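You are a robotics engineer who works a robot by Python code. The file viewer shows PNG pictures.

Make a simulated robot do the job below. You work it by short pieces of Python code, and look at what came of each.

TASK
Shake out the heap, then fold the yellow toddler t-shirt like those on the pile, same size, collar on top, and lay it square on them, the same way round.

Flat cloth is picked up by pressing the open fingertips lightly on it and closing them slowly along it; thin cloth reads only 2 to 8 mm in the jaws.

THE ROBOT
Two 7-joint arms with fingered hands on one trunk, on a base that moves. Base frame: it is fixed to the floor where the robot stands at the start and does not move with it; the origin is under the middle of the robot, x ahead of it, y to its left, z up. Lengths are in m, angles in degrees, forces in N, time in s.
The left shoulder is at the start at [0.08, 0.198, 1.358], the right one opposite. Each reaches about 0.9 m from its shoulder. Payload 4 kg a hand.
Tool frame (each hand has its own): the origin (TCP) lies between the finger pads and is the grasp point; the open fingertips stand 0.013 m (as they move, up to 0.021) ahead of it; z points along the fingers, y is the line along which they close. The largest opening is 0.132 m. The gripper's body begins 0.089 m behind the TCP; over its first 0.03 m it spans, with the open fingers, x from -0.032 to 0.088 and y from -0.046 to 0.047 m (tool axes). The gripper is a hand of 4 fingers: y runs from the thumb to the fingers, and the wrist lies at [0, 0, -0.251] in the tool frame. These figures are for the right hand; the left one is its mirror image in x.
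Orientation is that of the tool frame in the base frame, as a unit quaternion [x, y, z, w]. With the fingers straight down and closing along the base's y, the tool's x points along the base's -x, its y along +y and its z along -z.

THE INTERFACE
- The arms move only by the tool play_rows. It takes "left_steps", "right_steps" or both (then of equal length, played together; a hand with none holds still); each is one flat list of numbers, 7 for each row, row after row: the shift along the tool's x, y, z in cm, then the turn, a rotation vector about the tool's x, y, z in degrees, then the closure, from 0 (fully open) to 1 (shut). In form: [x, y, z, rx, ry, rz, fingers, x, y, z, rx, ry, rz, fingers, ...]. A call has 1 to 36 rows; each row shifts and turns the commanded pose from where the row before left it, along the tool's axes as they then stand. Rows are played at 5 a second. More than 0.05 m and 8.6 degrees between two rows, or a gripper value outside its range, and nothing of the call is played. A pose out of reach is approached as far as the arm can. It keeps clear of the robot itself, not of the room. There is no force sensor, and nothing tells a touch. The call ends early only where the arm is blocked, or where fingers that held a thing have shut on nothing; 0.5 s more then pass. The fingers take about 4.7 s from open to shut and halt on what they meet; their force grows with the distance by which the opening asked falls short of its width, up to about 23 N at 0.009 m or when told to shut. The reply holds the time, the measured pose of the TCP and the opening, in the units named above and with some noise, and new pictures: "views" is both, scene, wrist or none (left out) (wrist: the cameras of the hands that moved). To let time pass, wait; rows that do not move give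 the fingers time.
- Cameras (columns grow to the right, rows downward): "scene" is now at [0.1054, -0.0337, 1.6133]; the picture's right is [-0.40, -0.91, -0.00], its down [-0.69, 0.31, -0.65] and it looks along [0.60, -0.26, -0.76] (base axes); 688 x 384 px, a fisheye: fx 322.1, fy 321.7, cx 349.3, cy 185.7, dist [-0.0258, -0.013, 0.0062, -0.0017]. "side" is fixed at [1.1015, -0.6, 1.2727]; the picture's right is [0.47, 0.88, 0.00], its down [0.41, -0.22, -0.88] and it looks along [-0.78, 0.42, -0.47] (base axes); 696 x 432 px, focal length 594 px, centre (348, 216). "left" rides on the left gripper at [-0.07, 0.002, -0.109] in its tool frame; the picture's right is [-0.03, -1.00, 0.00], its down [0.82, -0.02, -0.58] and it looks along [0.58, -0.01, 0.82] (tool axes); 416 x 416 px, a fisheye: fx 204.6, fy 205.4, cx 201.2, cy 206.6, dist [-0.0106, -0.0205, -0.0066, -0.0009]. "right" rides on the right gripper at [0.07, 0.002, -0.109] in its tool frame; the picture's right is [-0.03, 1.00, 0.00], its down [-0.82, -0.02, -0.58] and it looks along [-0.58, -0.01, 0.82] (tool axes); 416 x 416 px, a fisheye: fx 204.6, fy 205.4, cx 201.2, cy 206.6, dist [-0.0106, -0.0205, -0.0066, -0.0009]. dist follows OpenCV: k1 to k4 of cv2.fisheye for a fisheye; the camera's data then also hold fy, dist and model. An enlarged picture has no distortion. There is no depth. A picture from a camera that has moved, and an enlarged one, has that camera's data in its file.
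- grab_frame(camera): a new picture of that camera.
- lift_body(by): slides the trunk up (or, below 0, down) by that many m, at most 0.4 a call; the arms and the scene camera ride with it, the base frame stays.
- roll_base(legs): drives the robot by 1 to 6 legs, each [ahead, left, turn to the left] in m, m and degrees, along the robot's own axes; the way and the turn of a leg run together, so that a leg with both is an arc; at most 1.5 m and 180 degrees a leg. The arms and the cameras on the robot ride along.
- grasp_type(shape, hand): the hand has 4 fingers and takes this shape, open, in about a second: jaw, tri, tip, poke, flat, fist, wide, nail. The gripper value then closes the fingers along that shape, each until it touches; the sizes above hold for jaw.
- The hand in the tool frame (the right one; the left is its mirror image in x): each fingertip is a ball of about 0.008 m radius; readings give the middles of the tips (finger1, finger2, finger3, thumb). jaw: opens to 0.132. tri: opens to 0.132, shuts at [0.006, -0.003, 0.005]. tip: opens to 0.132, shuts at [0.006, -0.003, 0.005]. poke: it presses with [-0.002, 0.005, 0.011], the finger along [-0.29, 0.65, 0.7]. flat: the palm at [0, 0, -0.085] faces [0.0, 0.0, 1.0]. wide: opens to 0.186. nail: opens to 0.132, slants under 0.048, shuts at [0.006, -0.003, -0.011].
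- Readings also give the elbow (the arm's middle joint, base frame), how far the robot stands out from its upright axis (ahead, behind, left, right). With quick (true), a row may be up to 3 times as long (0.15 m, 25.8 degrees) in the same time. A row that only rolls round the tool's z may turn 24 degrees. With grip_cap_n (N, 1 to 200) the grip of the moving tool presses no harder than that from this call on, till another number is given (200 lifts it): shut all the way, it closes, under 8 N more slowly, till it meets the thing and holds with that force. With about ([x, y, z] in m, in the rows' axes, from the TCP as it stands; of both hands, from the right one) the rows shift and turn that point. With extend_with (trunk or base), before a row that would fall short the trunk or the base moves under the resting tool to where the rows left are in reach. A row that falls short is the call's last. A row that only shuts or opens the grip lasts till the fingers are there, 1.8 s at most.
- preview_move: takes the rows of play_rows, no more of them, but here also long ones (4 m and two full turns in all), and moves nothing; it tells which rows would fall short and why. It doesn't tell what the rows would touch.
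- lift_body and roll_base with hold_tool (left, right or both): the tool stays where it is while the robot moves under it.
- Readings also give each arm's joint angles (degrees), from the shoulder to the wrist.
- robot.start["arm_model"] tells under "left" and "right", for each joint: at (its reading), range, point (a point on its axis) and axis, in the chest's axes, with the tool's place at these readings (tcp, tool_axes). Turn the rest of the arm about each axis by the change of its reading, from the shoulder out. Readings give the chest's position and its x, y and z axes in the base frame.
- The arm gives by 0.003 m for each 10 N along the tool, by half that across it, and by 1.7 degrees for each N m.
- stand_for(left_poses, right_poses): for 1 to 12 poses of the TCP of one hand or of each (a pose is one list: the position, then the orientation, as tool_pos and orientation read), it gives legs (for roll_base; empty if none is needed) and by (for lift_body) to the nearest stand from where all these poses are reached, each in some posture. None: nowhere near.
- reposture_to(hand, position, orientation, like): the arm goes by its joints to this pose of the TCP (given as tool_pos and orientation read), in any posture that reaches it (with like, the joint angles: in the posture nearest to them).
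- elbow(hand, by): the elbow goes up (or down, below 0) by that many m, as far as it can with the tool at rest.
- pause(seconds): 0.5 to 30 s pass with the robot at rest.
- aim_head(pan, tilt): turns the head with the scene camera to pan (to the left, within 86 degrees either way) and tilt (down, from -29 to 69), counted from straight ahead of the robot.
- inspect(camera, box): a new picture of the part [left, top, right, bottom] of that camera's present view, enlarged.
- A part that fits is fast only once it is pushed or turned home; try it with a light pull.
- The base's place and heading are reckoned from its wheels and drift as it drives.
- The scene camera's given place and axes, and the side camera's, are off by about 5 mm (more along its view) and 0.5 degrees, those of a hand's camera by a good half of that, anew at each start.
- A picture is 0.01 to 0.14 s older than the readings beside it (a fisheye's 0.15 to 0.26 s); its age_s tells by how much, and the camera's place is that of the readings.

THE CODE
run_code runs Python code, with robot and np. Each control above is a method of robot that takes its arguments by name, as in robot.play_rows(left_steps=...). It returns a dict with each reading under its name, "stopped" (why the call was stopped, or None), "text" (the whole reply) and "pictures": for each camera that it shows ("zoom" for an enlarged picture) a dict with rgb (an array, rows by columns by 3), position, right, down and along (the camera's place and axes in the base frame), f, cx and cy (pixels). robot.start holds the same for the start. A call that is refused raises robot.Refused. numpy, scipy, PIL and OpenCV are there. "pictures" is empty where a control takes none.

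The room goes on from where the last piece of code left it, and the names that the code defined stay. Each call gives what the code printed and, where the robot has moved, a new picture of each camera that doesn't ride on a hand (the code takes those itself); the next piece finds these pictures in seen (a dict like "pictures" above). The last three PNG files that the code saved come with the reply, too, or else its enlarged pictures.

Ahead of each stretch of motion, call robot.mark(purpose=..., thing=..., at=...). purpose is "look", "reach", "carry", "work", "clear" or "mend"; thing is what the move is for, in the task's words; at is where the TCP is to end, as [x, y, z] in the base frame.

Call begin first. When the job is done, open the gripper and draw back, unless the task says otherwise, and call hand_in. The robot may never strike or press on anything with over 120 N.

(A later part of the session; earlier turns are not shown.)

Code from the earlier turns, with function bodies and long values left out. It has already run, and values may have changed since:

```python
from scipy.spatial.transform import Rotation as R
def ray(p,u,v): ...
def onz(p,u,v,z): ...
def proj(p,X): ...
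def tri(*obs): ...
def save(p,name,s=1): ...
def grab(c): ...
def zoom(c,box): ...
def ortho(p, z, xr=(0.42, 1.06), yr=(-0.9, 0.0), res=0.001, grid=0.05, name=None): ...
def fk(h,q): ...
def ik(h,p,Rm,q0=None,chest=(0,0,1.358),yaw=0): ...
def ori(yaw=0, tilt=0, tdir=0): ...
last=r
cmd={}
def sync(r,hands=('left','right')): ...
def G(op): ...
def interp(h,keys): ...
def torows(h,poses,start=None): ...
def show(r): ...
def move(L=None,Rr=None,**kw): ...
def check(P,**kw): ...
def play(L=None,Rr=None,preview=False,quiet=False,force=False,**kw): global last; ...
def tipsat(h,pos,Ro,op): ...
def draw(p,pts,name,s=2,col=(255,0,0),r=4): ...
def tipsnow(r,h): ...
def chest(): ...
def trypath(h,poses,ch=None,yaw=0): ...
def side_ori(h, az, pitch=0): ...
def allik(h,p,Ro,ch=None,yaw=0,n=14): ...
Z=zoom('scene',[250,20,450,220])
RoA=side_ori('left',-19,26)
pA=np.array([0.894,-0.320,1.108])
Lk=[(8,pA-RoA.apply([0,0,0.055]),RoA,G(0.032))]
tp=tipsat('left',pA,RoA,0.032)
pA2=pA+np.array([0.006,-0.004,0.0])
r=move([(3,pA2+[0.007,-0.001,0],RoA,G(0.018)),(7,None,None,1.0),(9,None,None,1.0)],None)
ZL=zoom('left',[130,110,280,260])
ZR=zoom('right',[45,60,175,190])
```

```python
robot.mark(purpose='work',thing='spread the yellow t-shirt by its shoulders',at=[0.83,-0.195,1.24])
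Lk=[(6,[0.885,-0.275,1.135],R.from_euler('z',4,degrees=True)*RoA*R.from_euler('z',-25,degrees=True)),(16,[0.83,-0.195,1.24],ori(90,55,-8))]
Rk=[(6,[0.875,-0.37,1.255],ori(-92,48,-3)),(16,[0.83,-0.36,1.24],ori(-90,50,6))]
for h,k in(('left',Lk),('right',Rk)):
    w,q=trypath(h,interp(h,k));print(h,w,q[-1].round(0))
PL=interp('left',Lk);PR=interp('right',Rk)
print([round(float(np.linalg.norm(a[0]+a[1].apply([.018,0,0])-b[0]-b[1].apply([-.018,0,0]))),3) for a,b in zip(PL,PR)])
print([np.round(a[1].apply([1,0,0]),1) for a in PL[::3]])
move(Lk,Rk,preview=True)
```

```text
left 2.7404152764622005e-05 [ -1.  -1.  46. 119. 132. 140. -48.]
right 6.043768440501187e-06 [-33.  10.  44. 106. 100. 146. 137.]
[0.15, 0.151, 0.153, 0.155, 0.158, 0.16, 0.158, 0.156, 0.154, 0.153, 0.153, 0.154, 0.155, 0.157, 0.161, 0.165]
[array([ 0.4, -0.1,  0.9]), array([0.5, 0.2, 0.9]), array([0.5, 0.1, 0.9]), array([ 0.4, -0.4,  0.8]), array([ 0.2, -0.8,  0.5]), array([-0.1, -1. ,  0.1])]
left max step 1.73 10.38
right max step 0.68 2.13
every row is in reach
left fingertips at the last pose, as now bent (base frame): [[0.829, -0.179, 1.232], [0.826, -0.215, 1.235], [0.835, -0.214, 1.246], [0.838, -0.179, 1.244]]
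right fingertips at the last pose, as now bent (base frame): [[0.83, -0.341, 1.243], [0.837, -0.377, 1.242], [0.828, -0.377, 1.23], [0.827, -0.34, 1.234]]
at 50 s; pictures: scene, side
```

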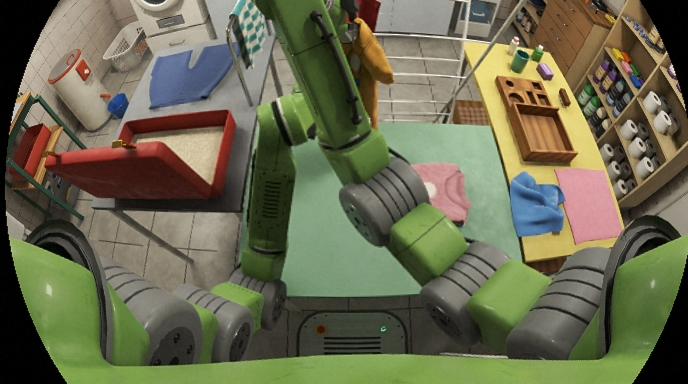

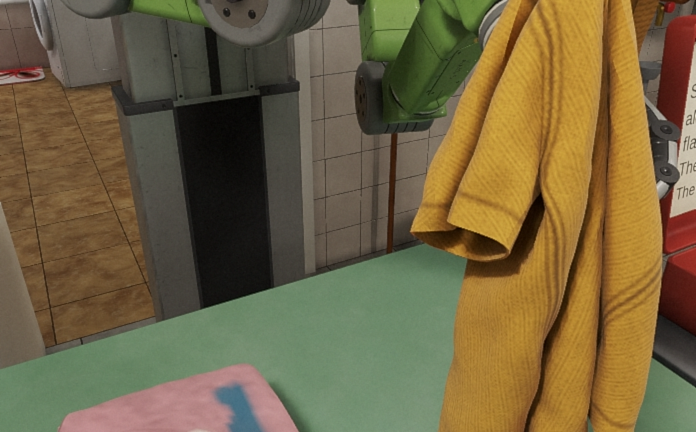

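```python
Lk=[(6,[0.885,-0.28,1.14],R.from_euler('z',4,degrees=True)*RoA*R.from_euler('z',28,degrees=True)),(16,[0.83,-0.195,1.24],ori(90,55,-8))]
PL=interp('left',Lk)
print([round(float(np.linalg.norm(a[0]+a[1].apply([.018,0,0])-b[0]-b[1].apply([-.018,0,0]))),3) for a,b in zip(PL,PR)])
r=move(Lk,Rk)
L6=grab('left');R6=grab('right');save(L6,'a.png',2);save(R6,'b.png',2)
Z=zoom('scene',[230,20,430,220]);save(Z,'c.png')
```

```text
[0.148, 0.146, 0.144, 0.143, 0.143, 0.142, 0.141, 0.14, 0.141, 0.142, 0.144, 0.146, 0.15, 0.154, 0.159, 0.165]
clock: 53.3
left_tool_pos: [0.8402, -0.2118, 1.2182]
left_orientation: [0.665, -0.582, 0.4, -0.244]
left_opening: 0.0097
left_shape: jaw
left_fingertips: [[-0.0187, 0.0065, 0.0018], [0.0186, 0.0071, 0.0016], [0.0174, -0.0071, 0.0034], [-0.0188, -0.0097, 0.0037]]
left_joint angles: [-2.9, 3.6, 33.5, 124.7, 136.0, 134.5, -34.9]
left_elbow: [0.503, -0.171, 1.082]
right_tool_pos: [0.8378, -0.3642, 1.2427]
right_orientation: [0.642, 0.642, 0.32, 0.272]
right_opening: 0.0
right_shape: jaw
right_fingertips: [[0.0178, 0.0035, 0.0058], [-0.0182, 0.0057, 0.0028], [-0.0183, -0.0042, 0.0026], [0.0192, -0.0049, 0.0061]]
right_joint angles: [-32.4, 11.7, 44.1, 103.9, 98.9, 146.0, 136.1]
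right_elbow: [0.526, -0.455, 1.132]
left joints allow a turn about the tool's z of: [150.0, -210.0]
right joints allow a turn about the tool's z of: [50.0, -330.0]
trunk travel left (down, up): [-0.771, 0.069]
robot x, y, heading: [0.2844, -0.3624, -0.0]
stands out: [0.58, 0.28, 0.28, 0.29]
chest position: [0.2857, -0.3604, 1.3613]
chest axes: [[1.0, 0.001, -0.0019], [-0.001, 1.0, -0.0007], [0.0019, 0.0007, 1.0]]
head pan, tilt: [0.1, 62.0]
stopped in row 15 (right hand): the held thing left the tool; the commanded pose is now the measured one
t 53.3 stopped stopped in row 15 (right hand): the held thing left the tool; the commanded pose is now the measured one
left [ 0.8402 -0.2118  1.2182] err [ 10.2 -16.8 -21.8] ang 8.6 open 0.0097 tip low z [1.1994 1.2083 1.2182 1.2111] q [-2.9, 3.6, 33.5, 124.7, 136.0, 134.5, -34.9] elbow [0.503, -0.171, 1.082]
right [ 0.8378 -0.3642  1.2427] err [ 7.8 -4.2  2.7] ang 1.2 open 0.0 tip low z [1.2347 1.2361 1.2287 1.2282] q [-32.4, 11.7, 44.1, 103.9, 98.9, 146.0, 136.1] elbow [0.526, -0.455, 1.132]
chest [0.2857, -0.3604, 1.3613]
Traceback (most recent call last):
  File "code38", line 5, in <module>
    r=move(Lk,Rk)
  File "code12", line 51, in move
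    return play(interp('left',L) if L else None,interp('right',Rr) if Rr else None,**kw)
  File "code13", line 26, in play
    print(r['text']);show(r);sync(r,list(P));raise RuntimeError('ended early')
                                             ^^^^^^^^^^^^^^^^^^^^^^^^^^^^^^^^^
RuntimeError: ended early
at 53 s; pictures: scene, side
```

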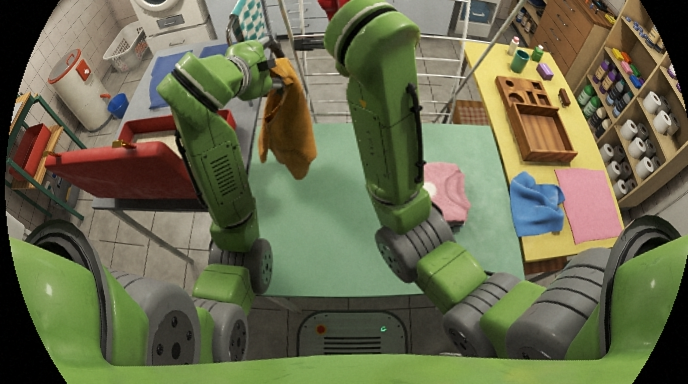

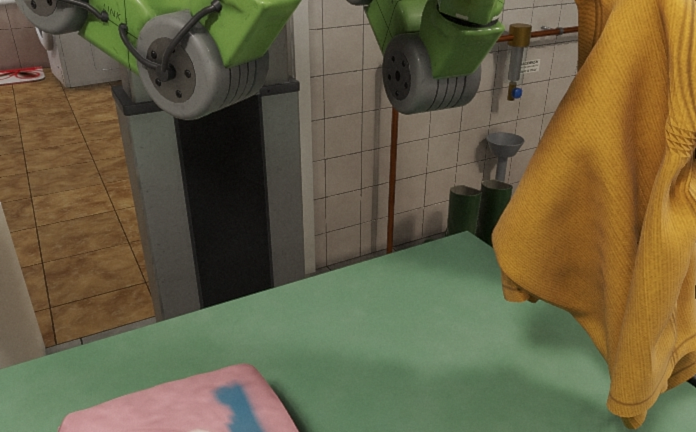

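```python
robot.pause(seconds=1.0)
L6=grab('left');R6=grab('right');save(L6,'a.png',2);save(R6,'b.png',2)
Z=zoom('scene',[230,40,380,190]);save(Z,'c.png',1.3)
```

```text
at 59 s; pictures: scene, side, a.png, b.png, c.png
```

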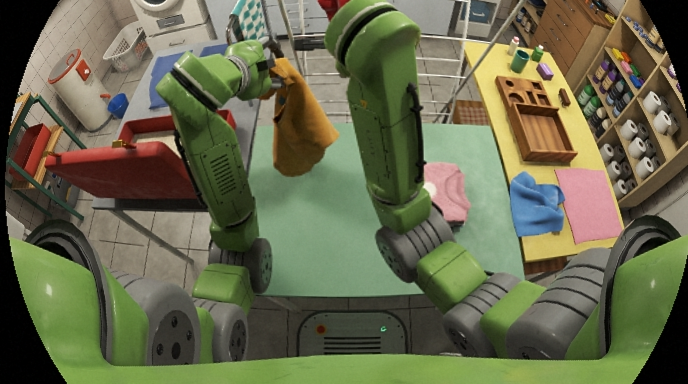

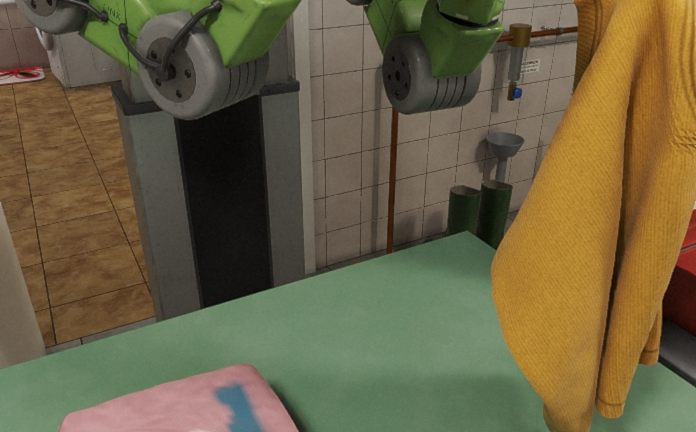

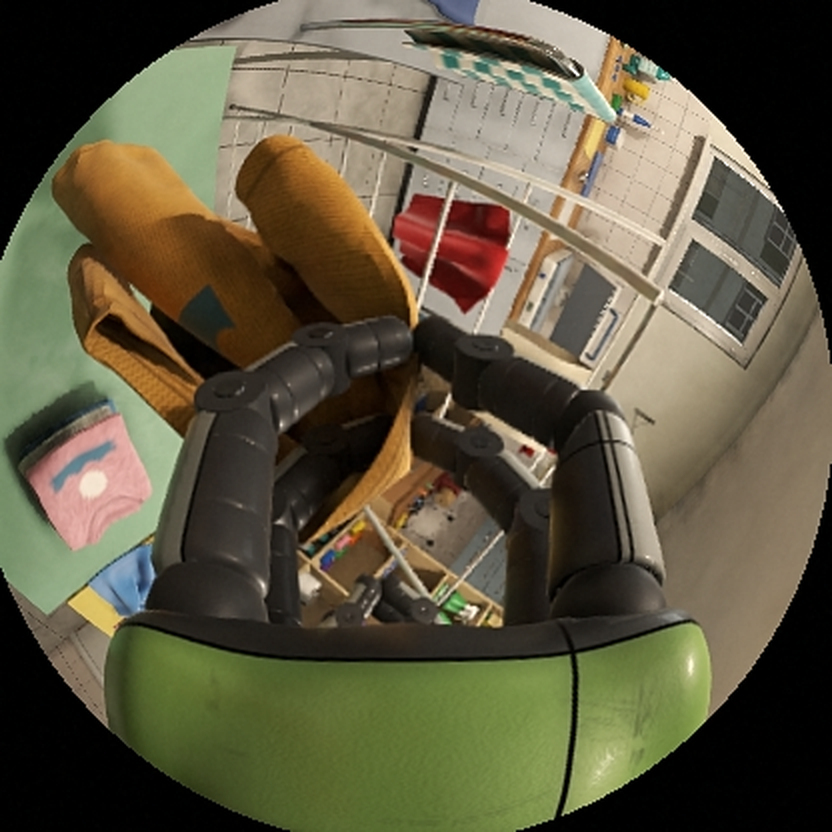

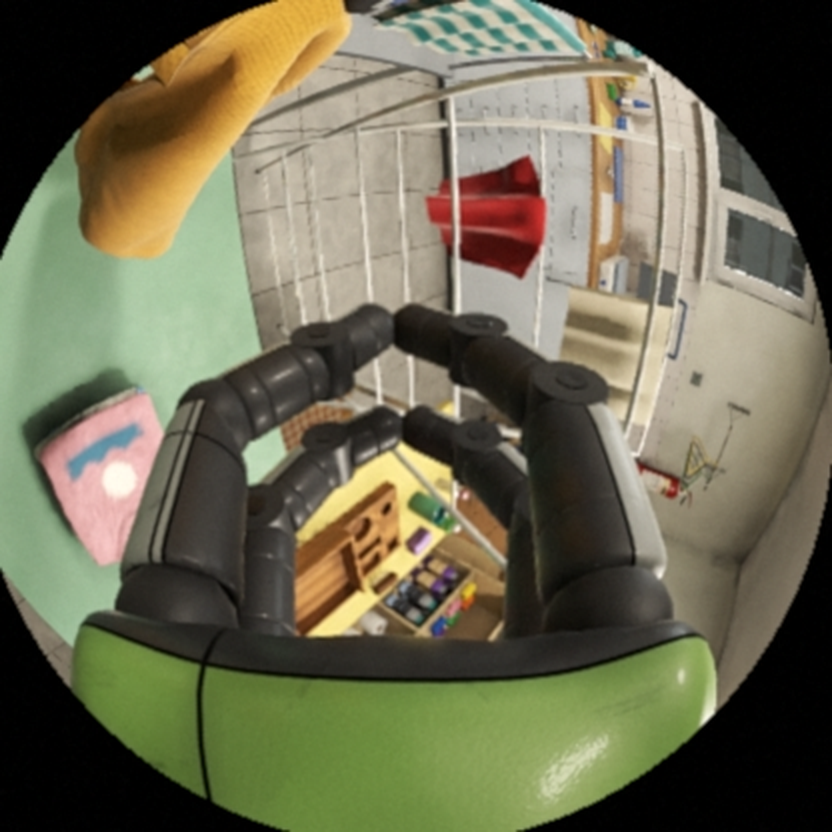

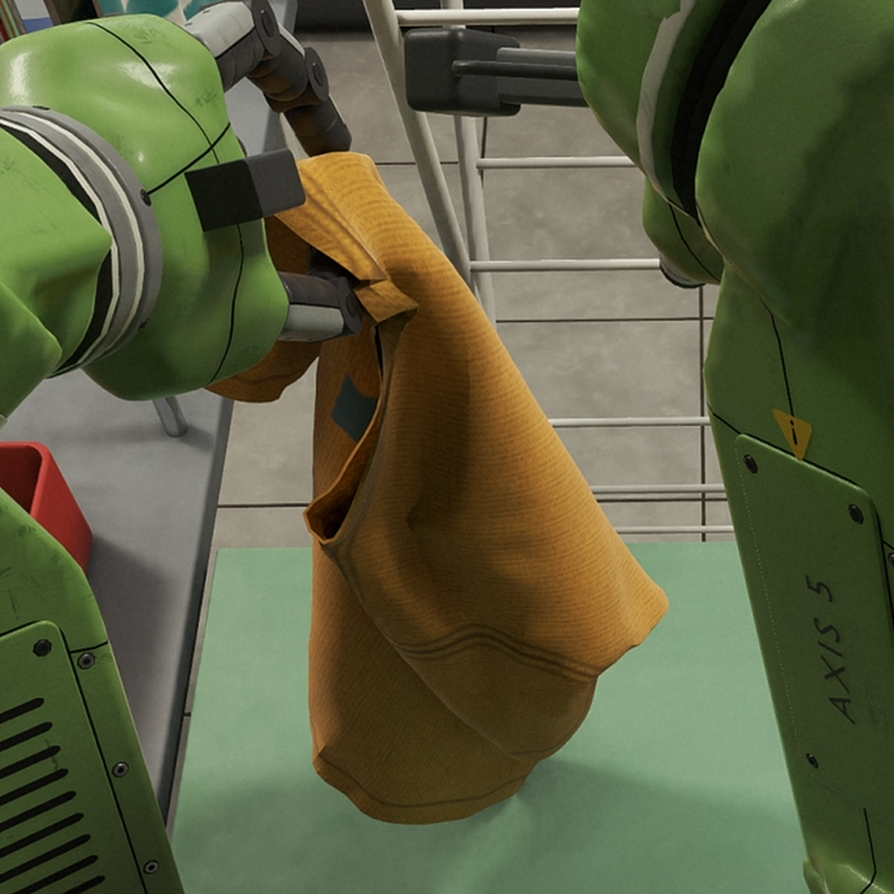

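```python
Z=zoom('scene',[255,75,345,185]);save(Z,'c.png',1.3)
ZL=zoom('left',[20,100,120,220]);save(ZL,'a.png',2)
ZR=zoom('right',[30,10,170,140]);save(ZR,'b.png',2)
print(L6['position'],R6['position'])
```

```text
[ 0.7504 -0.1294  1.2598] [ 0.7544 -0.3016  1.3189]
at 59 s; pictures: c.png, a.png, b.png
```

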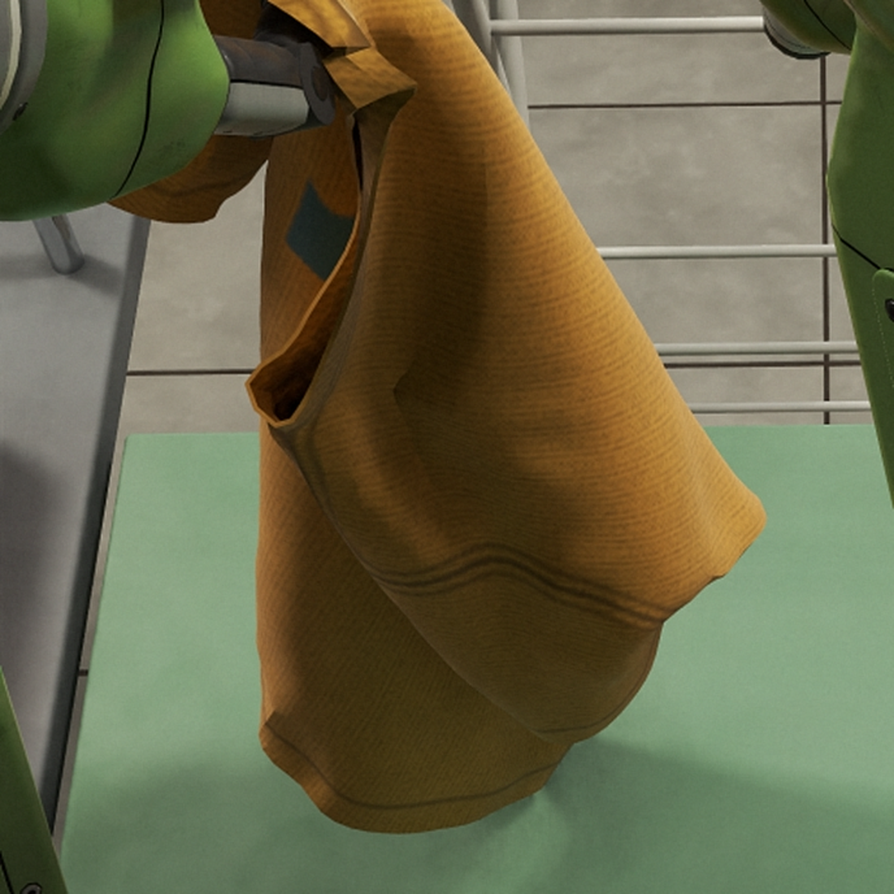

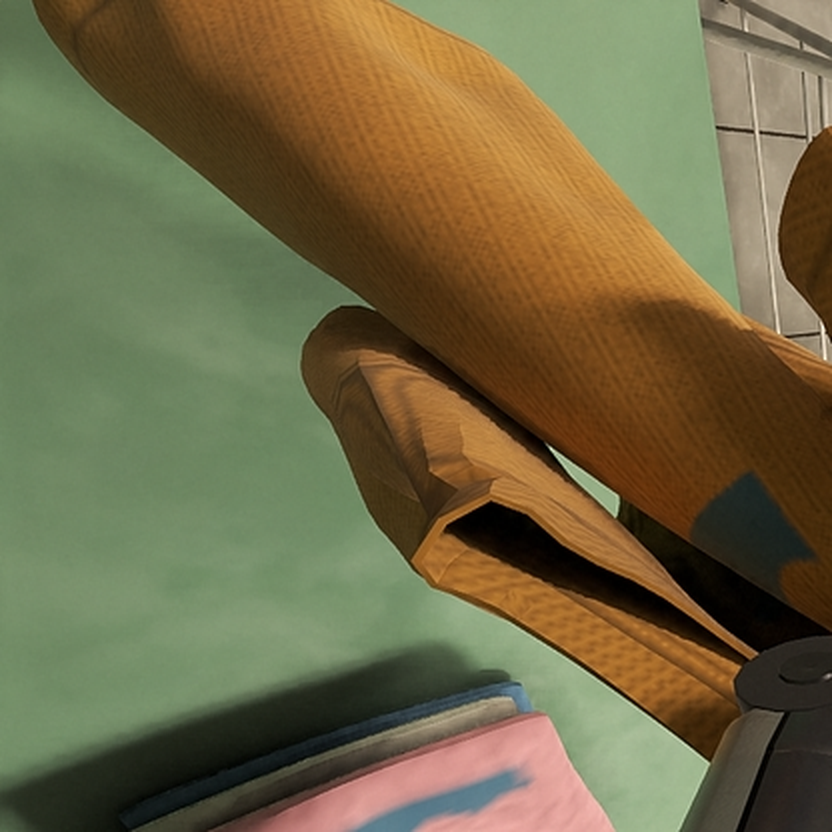

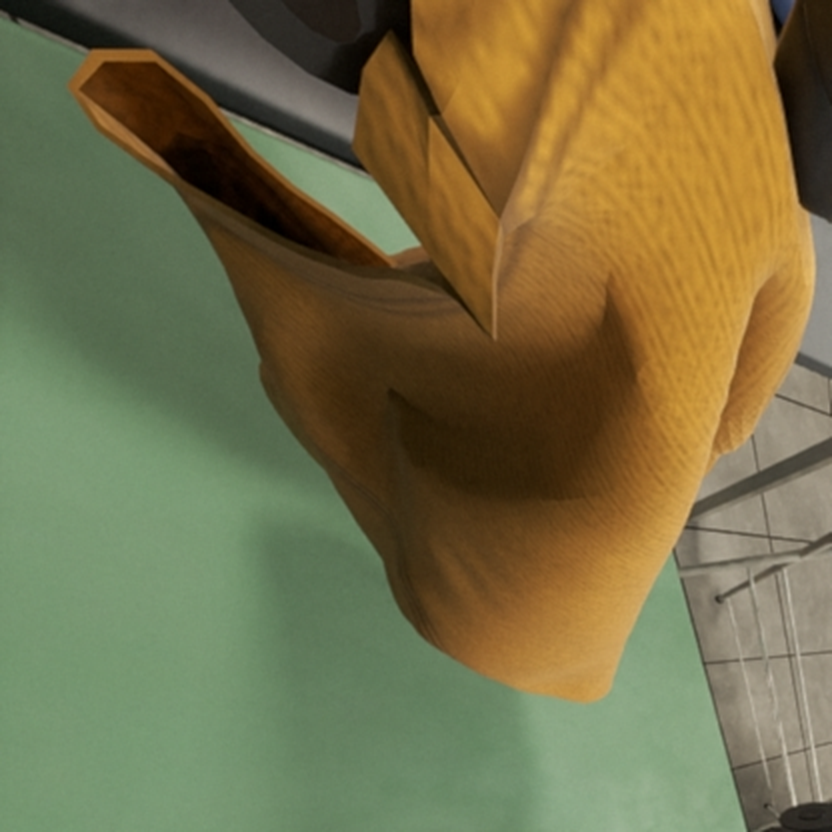

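```python
print('neck tip',tri((ZL,420/2,560/2),(ZR,75/2,90/2)),tri((ZL,420/2,560/2),(Z,272/1.3,427/1.3)))
print('neck tip2',tri((ZL,490/2,480/2),(ZR,150/2,52/2)))
print('shoulder',tri((ZL,352/2,375/2),(Z,375/1.3,578/1.3)),tri((ZL,345/2,385/2),(ZR,262/2,372/2)))
print('armpit',tri((ZR,430/2,640/2),(Z,662/1.3,622/1.3)))
print('corner',tri((ZR,600/2,698/2),(Z,766/1.3,518/1.3)))
print('dimple',tri((ZR,390/2,392/2),(Z,395/1.3,390/1.3)))
```

```text
neck tip (array([ 0.7691, -0.2126,  1.1249]), [0.0018725245737185015, 0.0018725245737187253]) (array([ 0.7714, -0.2159,  1.1186]), [0.0006384312400414007, 0.0006384312400416443])
neck tip2 (array([ 0.7819, -0.2027,  1.1233]), [0.002168134662883124, 0.0021681346628831736])
shoulder (array([ 0.7908, -0.2239,  1.026 ]), [0.0003119392512880955, 0.000311939251287967]) (array([ 0.7819, -0.2196,  1.0425]), [0.004364200095859429, 0.004364200095859489])
armpit (array([ 0.7865, -0.2981,  1.0089]), [0.007559638527251185, 0.0075596385272512535])
corner (array([ 0.8601, -0.3293,  0.9599]), [0.004459685411551741, 0.004459685411551781])
dimple (array([ 0.7947, -0.2396,  1.1052]), [0.002559175456082698, 0.00255917545608269])
at 59 s; pictures: none, as the robot has not moved
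```

```python
def segd(a,b,c,d):
    t=np.linspace(0,1,15)[:,None];A=a+(b-a)*t;B=c+(d-c)*t
    return np.linalg.norm(A[:,None]-B[None],axis=2).min()
def skeleton(h,q,ch=None,yaw=0):
    p,Rm,pts=fk(h,q);c=np.array(ch or chest());Rz=R.from_euler('z',yaw,degrees=True).as_matrix()
    s=1 if h=='right' else -1
    W=lambda v:Rz@v+c
    return [(W(pts[2]),W(pts[3]),.06),(W(pts[3]),W(pts[5]),.06),(W(pts[5]),W(p-Rm[:,2]*0.10),.055),(W(p-Rm[:,2]*0.06),W(p-Rm[:,2]*0.03),.04),(W(p+Rm@[s*.075,0,-.115]),W(p+Rm@[s*.04,0,-.115]),.022)]
def clearance(PL,PR,ch=None,yaw=0):
    n=max(len(PL),len(PR));PL=PL+[PL[-1]]*(n-len(PL));PR=PR+[PR[-1]]*(n-len(PR))
    wl,ql=trypath('left',PL,ch,yaw);wr,qr=trypath('right',PR,ch,yaw)
    cl=[min(segd(a[0],a[1],b[0],b[1])-a[2]-b[2] for a in skeleton('left',x,ch,yaw) for b in skeleton('right',y,ch,yaw)) for x,y in zip(ql,qr)]
    print('ik err',round(wl,2),round(wr,2),'q',ql[-1].round(0),qr[-1].round(0),'clear',np.round(cl,2))
RL0=cmd['left'][1];print(RL0.apply([0,0,1]),RL0.apply([1,0,0]))
Rz=lambda a:R.from_euler('z',a,degrees=True)
Lk=[(5,[0.85,-0.225,1.268],Rz(8)*RL0),(20,[0.885,-0.33,1.275],Rz(65)*RL0)]
Rk=[(7,[0.81,-0.47,1.17],ori(-48,62,6),G(0.02)),(20,[0.775,-0.405,1.095],side_ori('right',6,10),G(0.036))]
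clearance(interp('left',Lk),interp('right',Rk))
move(Lk,Rk,preview=True)
```

```text
[ 0.8156 -0.141  -0.5611] [ 0.003  -0.9688  0.2479]
ik err 0.0 0.0 q [-40.  41.  34.  59.  44. 159.   1.] [-37. -24.   6. 133. 121.  55. 115.] clear [0.04 0.06 0.09 0.12 0.14 0.14 0.13 0.12 0.1  0.09 0.08 0.07 0.06 0.05
 0.04 0.03 0.02 0.02 0.01 0.01]
left max step 1.33 3.8
right max step 2.55 6.16
every row is in reach
left fingertips at the last pose, as now bent (base frame): [[0.87, -0.325, 1.265], [0.901, -0.341, 1.273], [0.903, -0.331, 1.284], [0.871, -0.315, 1.277]]
right fingertips at the last pose, as now bent (base frame): [[0.777, -0.399, 1.076], [0.782, -0.396, 1.112], [0.783, -0.41, 1.112], [0.778, -0.412, 1.075]]
at 59 s; pictures: scene, side
```

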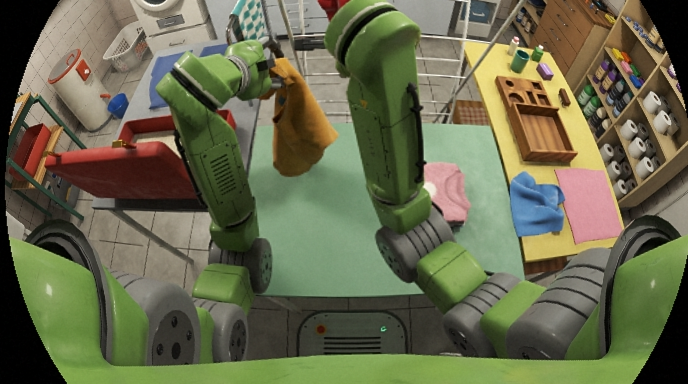

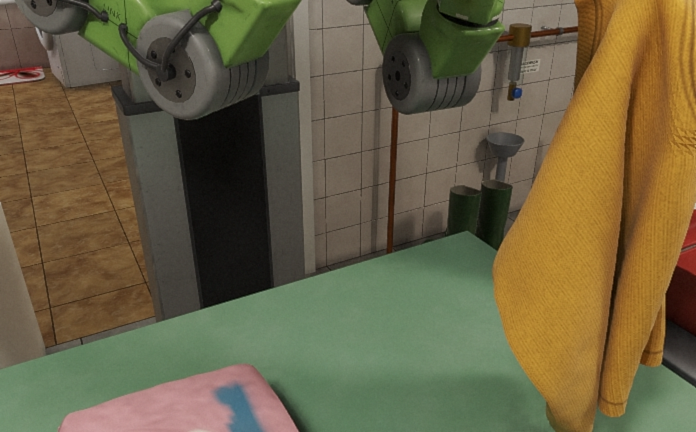

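```python
Lk=[(5,[0.85,-0.225,1.27],Rz(8)*RL0),(20,[0.885,-0.33,1.28],Rz(64)*RL0)]
Rk=[(7,[0.81,-0.47,1.17],ori(-48,62,6),G(0.02)),(20,[0.785,-0.415,1.09],side_ori('right',11,6),G(0.036))]
clearance(interp('left',Lk),interp('right',Rk))
robot.mark(purpose='mend',thing='regrip the other shoulder of the yellow t-shirt',at=[0.87,-0.385,1.095])
r=move(Lk,Rk)
robot.pause(seconds=1.0)
R7=grab('right');save(R7,'a.png',2)
L7=grab('left');save(L7,'b.png',2)
```

```text
ik err 0.0 0.0 q [-40.  41.  35.  60.  44. 158.   0.] [-28. -25.   3. 133. 137.  37. 112.] clear [0.04 0.06 0.09 0.12 0.14 0.14 0.13 0.12 0.11 0.1  0.09 0.08 0.07 0.06
 0.05 0.05 0.05 0.04 0.04 0.05]
t 64.0 stopped None
left [ 0.8848 -0.3301  1.2803] err [-0.2 -0.1  0.3] ang 0.4 open 0.0094 tip low z [1.2615 1.2699 1.2803 1.2728] q [-40.1, 39.9, 35.7, 60.2, 45.1, 157.0, 0.3] elbow [0.577, -0.343, 1.228]
right [ 0.7859 -0.4146  1.0898] err [ 0.9  0.4 -0.2] ang 0.3 open 0.0355 tip low z [1.0633 1.0987 1.0991 1.0625] q [-29.0, -24.6, 3.1, 132.3, 134.9, 37.3, 113.7] elbow [0.278, -0.606, 1.042]
chest [0.2858, -0.3626, 1.3641]
at 66 s; pictures: scene, side, a.png, b.png
```

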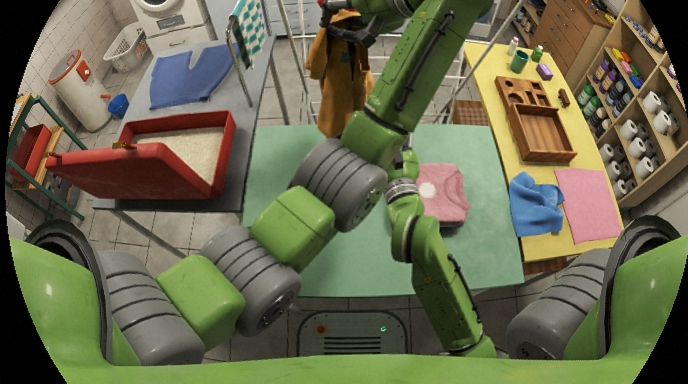

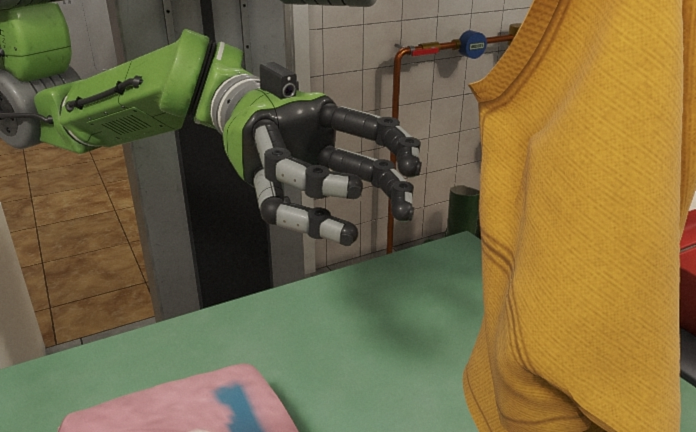

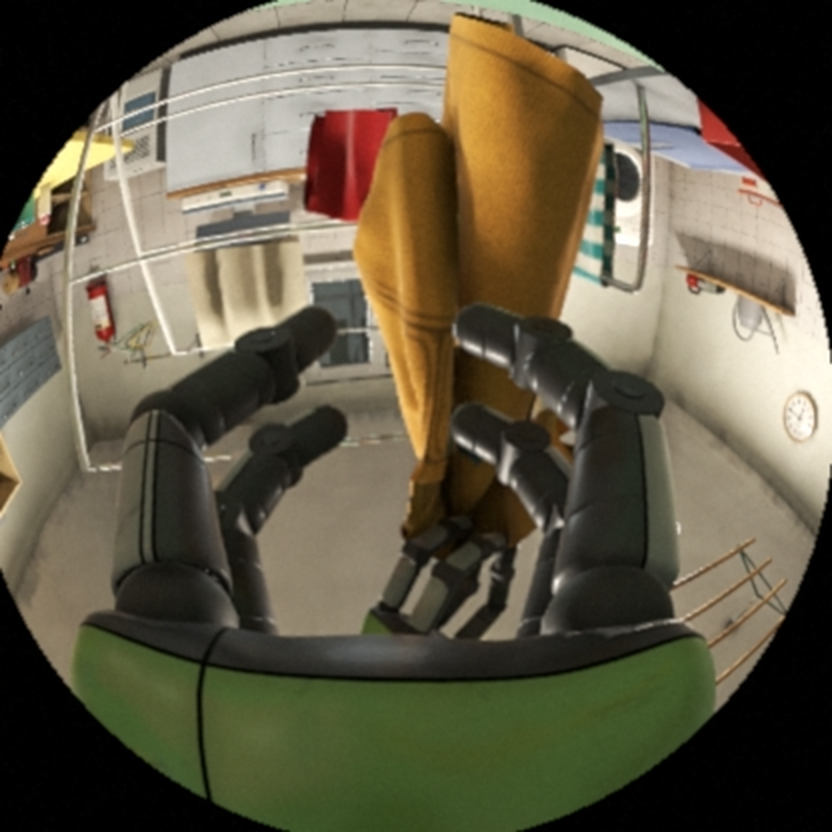

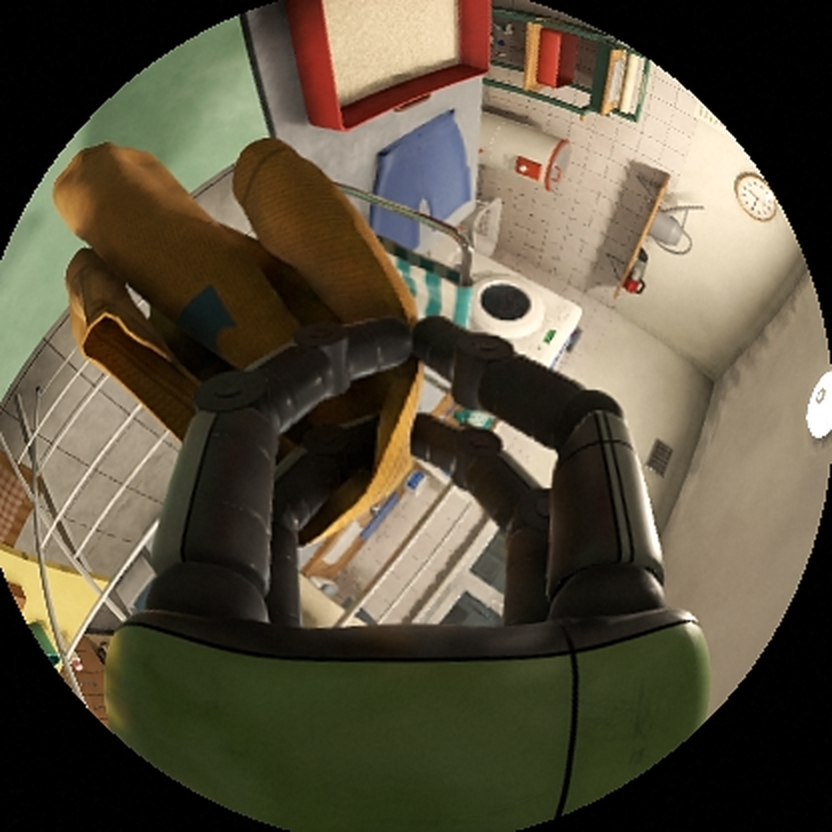

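```python
ZR=zoom('right',[160,120,280,260]);save(ZR,'a.png',2)
ZL=zoom('left',[20,100,120,220]);save(ZL,'b.png',2)
ZS=zoom('side',[400,60,600,400]);save(ZS,'c.png',1.5)
D7=grab('side')
print(tri((R7,435/2,328/2),(D7,482,240)))
```

```text
(array([ 0.8673, -0.383 ,  1.0938]), [0.0016542122952860822, 0.001654212295285675])
at 66 s; pictures: a.png, b.png, c.png
```

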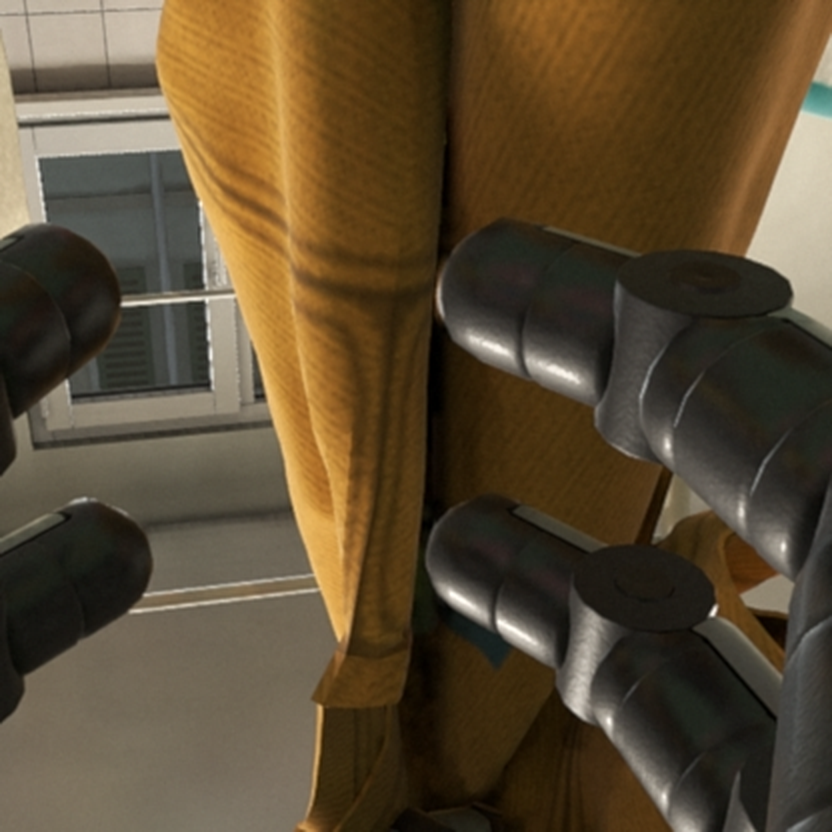

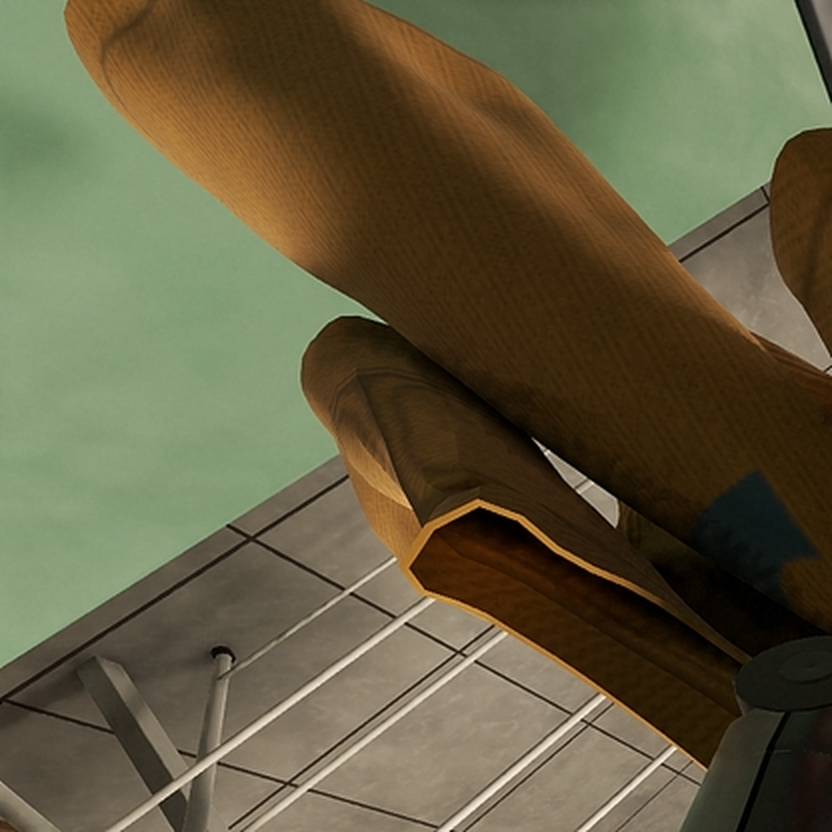

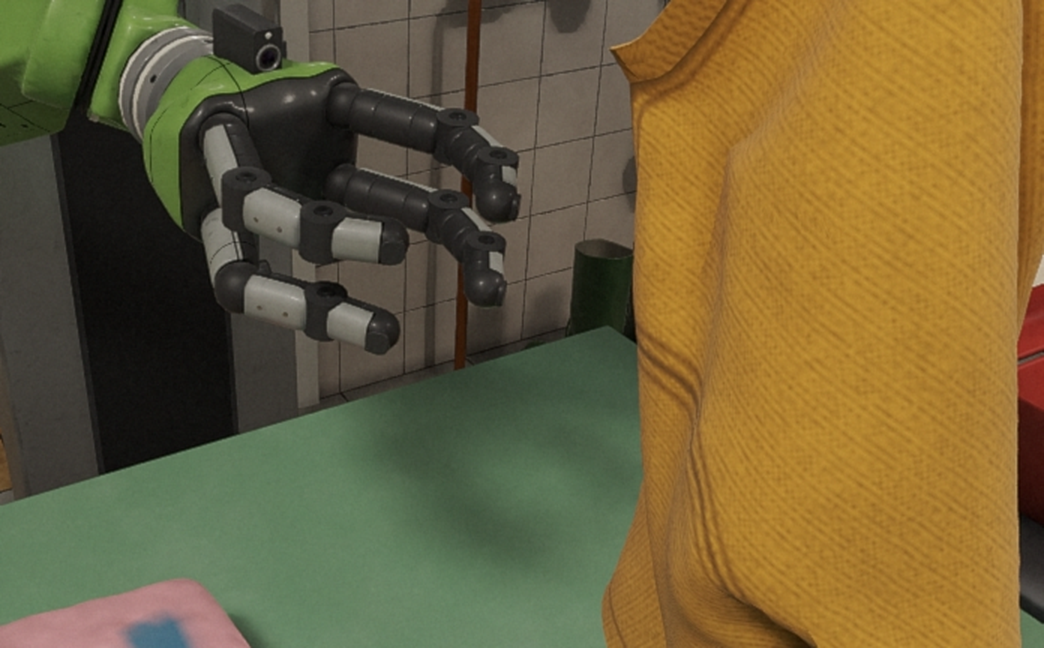

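```python
RoB=side_ori('right',9,6);pB=np.array([0.888,-0.381,1.101])
Rk=[(4,pB-RoB.apply([0,0,0.045]),RoB,G(0.034)),(8,pB,RoB,G(0.034))]
clearance([cmd['left']],interp('right',Rk))
r=move(None,Rk)
ZR=zoom('right',[130,120,280,260]);save(ZR,'a.png',2)
ZL=zoom('left',[10,100,120,220]);save(ZL,'b.png',2)
```

```text
ik err 0.0 0.0 q [-40.  40.  35.  60.  45. 157.   1.] [-27.  -6.   5. 116. 138.  42. 107.] clear [0.03 0.02 0.01 0.01 0.01 0.01 0.02 0.02]
t 67.9 stopped None
left [ 0.8853 -0.3299  1.2804] err [0.3 0.1 0.4] ang 0.2 open 0.0094 tip low z [1.2616 1.27   1.2804 1.2729] q [-40.1, 40.8, 36.2, 58.8, 43.7, 158.1, -0.7] elbow [0.578, -0.345, 1.229]
right [ 0.8885 -0.3811  1.1014] err [ 0.5 -0.1  0.4] ang 0.1 open 0.0347 tip low z [1.0752 1.1114 1.1101 1.0743] q [-26.8, -5.7, 6.1, 116.4, 138.3, 43.0, 105.9] elbow [0.381, -0.55, 1.023]
chest [0.2863, -0.3623, 1.3581]
at 68 s; pictures: scene, side, a.png, b.png
```

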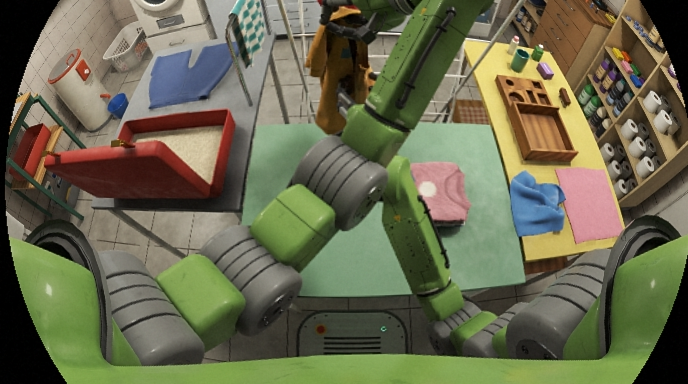

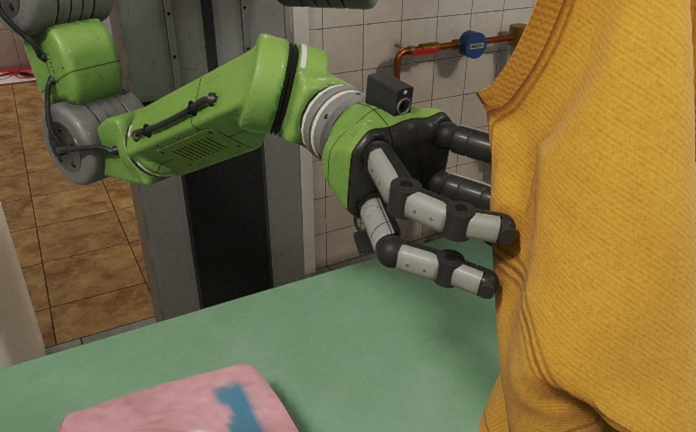

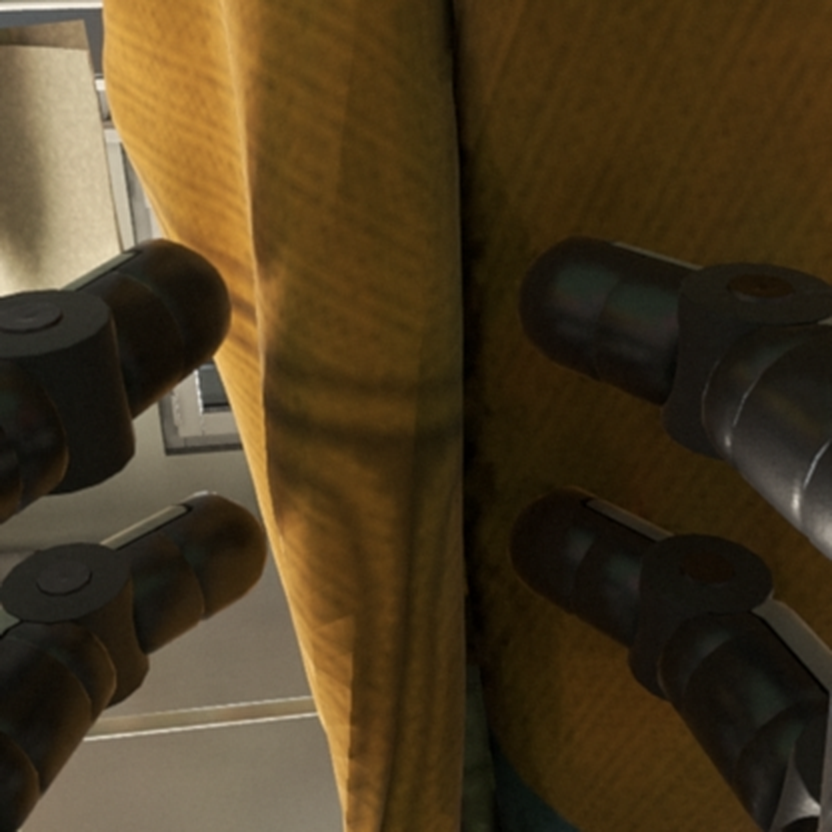

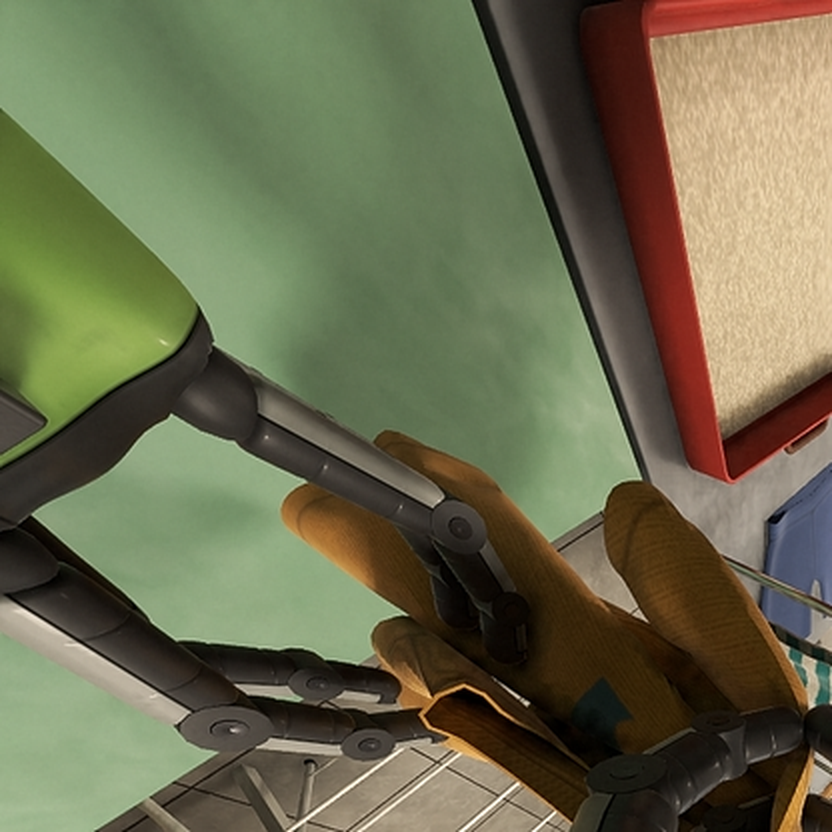

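```python
pB2=pB+np.array([0.014,0.0,0.002])
r=move(None,[(2,pB+[0.002,-0.001,0.001],RoB,G(0.024)),(5,pB2,RoB,G(0.021))],quiet=True)
ZS=zoom('side',[400,100,600,340]);save(ZS,'c.png',1.2)
r=move(None,[(5,None,None,1.0),(7,None,None,1.0)])
print(r['right_fingertips'])
ZR=zoom('right',[130,120,280,260]);save(ZR,'a.png',2)
ZS=zoom('side',[400,100,600,340]);save(ZS,'b.png',1.2)
```

```text
t 73.9 stopped None
left [ 0.8853 -0.3299  1.2804] err [0.3 0.1 0.4] ang 0.2 open 0.0094 tip low z [1.2616 1.27   1.2804 1.2729] q [-40.1, 40.8, 36.2, 58.8, 43.7, 158.1, -0.7] elbow [0.578, -0.345, 1.229]
right [ 0.9025 -0.3806  1.1032] err [0.5 0.4 0.2] ang 0.2 open 0.0088 tip low z [1.077  1.1136 1.1126 1.0764] q [-25.7, -3.6, 6.4, 114.2, 140.1, 42.6, 104.5] elbow [0.393, -0.544, 1.025]
chest [0.2863, -0.3623, 1.3581]
[[0.0179, 0.0071, 0.0034], [-0.0188, 0.0082, 0.0029], [-0.0178, -0.0085, 0.0026], [0.0186, -0.0081, 0.0033]]
at 74 s; pictures: scene, side, c.png, a.png, b.png
```

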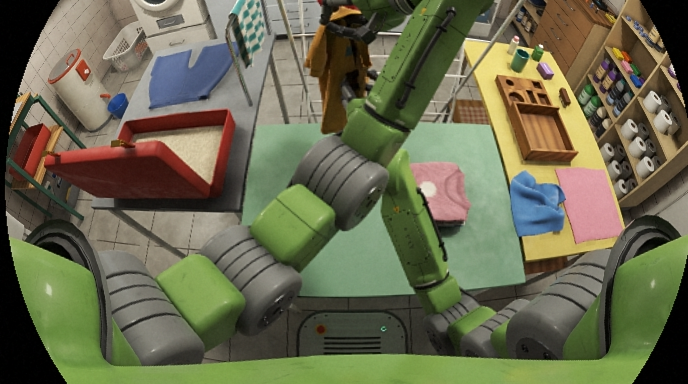

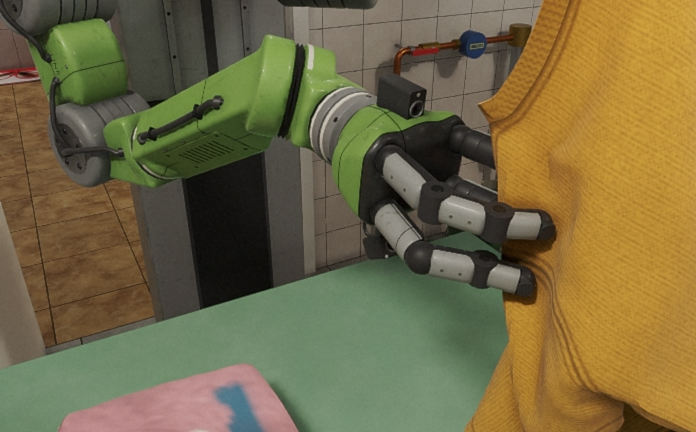

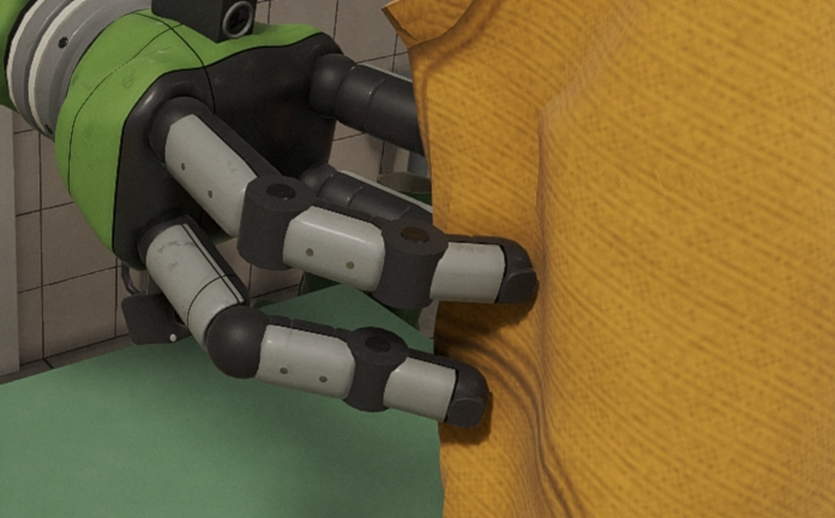

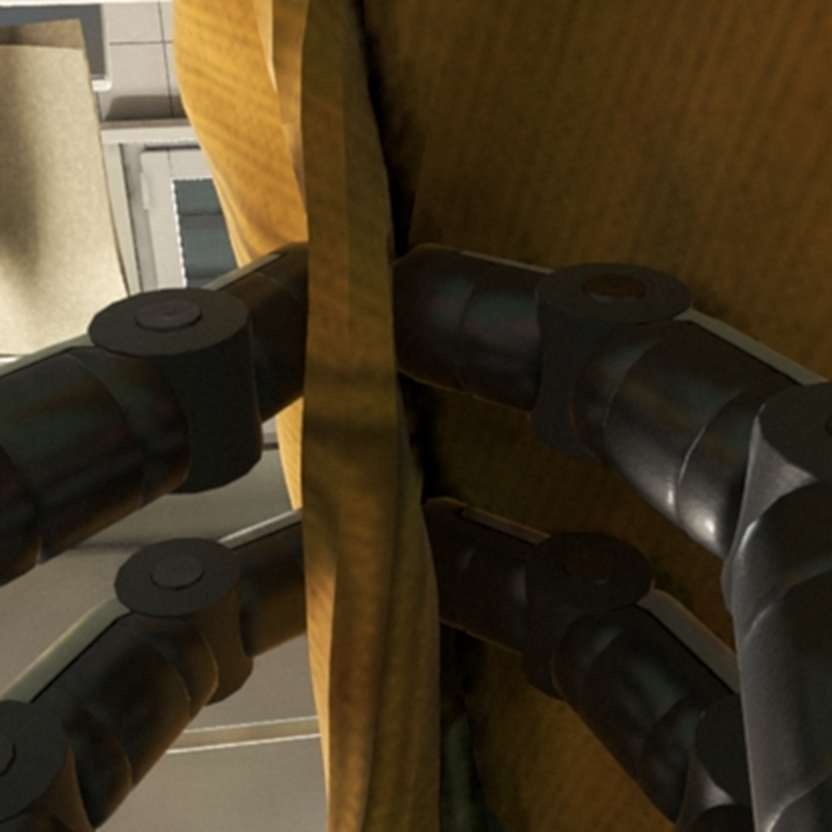

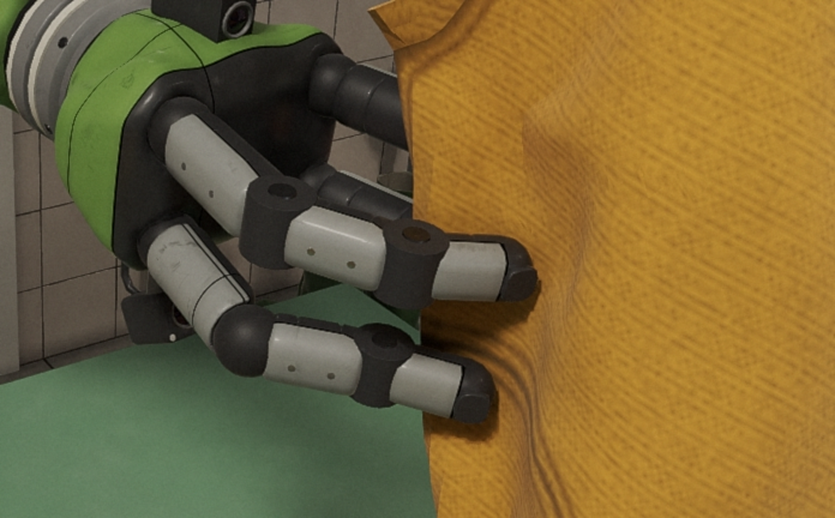

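```python
Lk=[(9,[0.865,-0.245,1.25],Rz(25)*RL0),(19,[0.82,-0.175,1.235],ori(90,54,0))]
Rk=[(9,[0.875,-0.39,1.15],side_ori('right',6,16)*Rz(-38)),(19,[0.82,-0.395,1.235],ori(90,54,0))]
PL=interp('left',Lk);PR=interp('right',Rk)
pd=lambda PL,PR:[round(float(np.linalg.norm(a[0]+a[1].apply([.018,0,0])-b[0]-b[1].apply([-.018,0,0]))),3) for a,b in zip(PL,PR)]
print(pd(PL,PR));print([np.round(a[1].apply([-1,0,0]),1) for a in PR[::3]])
clearance(PL,PR)
move(Lk,Rk,preview=True)
```

```text
[0.164, 0.16, 0.156, 0.153, 0.151, 0.149, 0.148, 0.148, 0.149, 0.15, 0.151, 0.154, 0.156, 0.16, 0.163, 0.168, 0.173, 0.178, 0.184]
[array([0.1, 0.1, 1. ]), array([0.1, 0.3, 0.9]), array([0.1, 0.5, 0.8]), array([0.2, 0.7, 0.7]), array([0.1, 0.9, 0.5]), array([0.1, 1. , 0.3]), array([0., 1., 0.])]
ik err 0.0 0.0 q [ -3.  -4.  50. 118. 122. 142. -55.] [-33.  -6.  60. 101. 105. 131. -34.] clear [ 0.01  0.    0.   -0.    0.    0.01  0.01  0.02  0.03  0.04  0.05  0.06
  0.06  0.07  0.08  0.08  0.09  0.09  0.1 ]
left max step 1.14 4.33
right max step 1.21 5.32
every row is in reach
left fingertips at the last pose, as now bent (base frame): [[0.818, -0.158, 1.229], [0.818, -0.194, 1.228], [0.827, -0.194, 1.239], [0.828, -0.157, 1.241]]
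right fingertips at the last pose, as now bent (base frame): [[0.819, -0.413, 1.228], [0.818, -0.377, 1.227], [0.827, -0.377, 1.24], [0.827, -0.414, 1.24]]
at 78 s; pictures: scene, side
```

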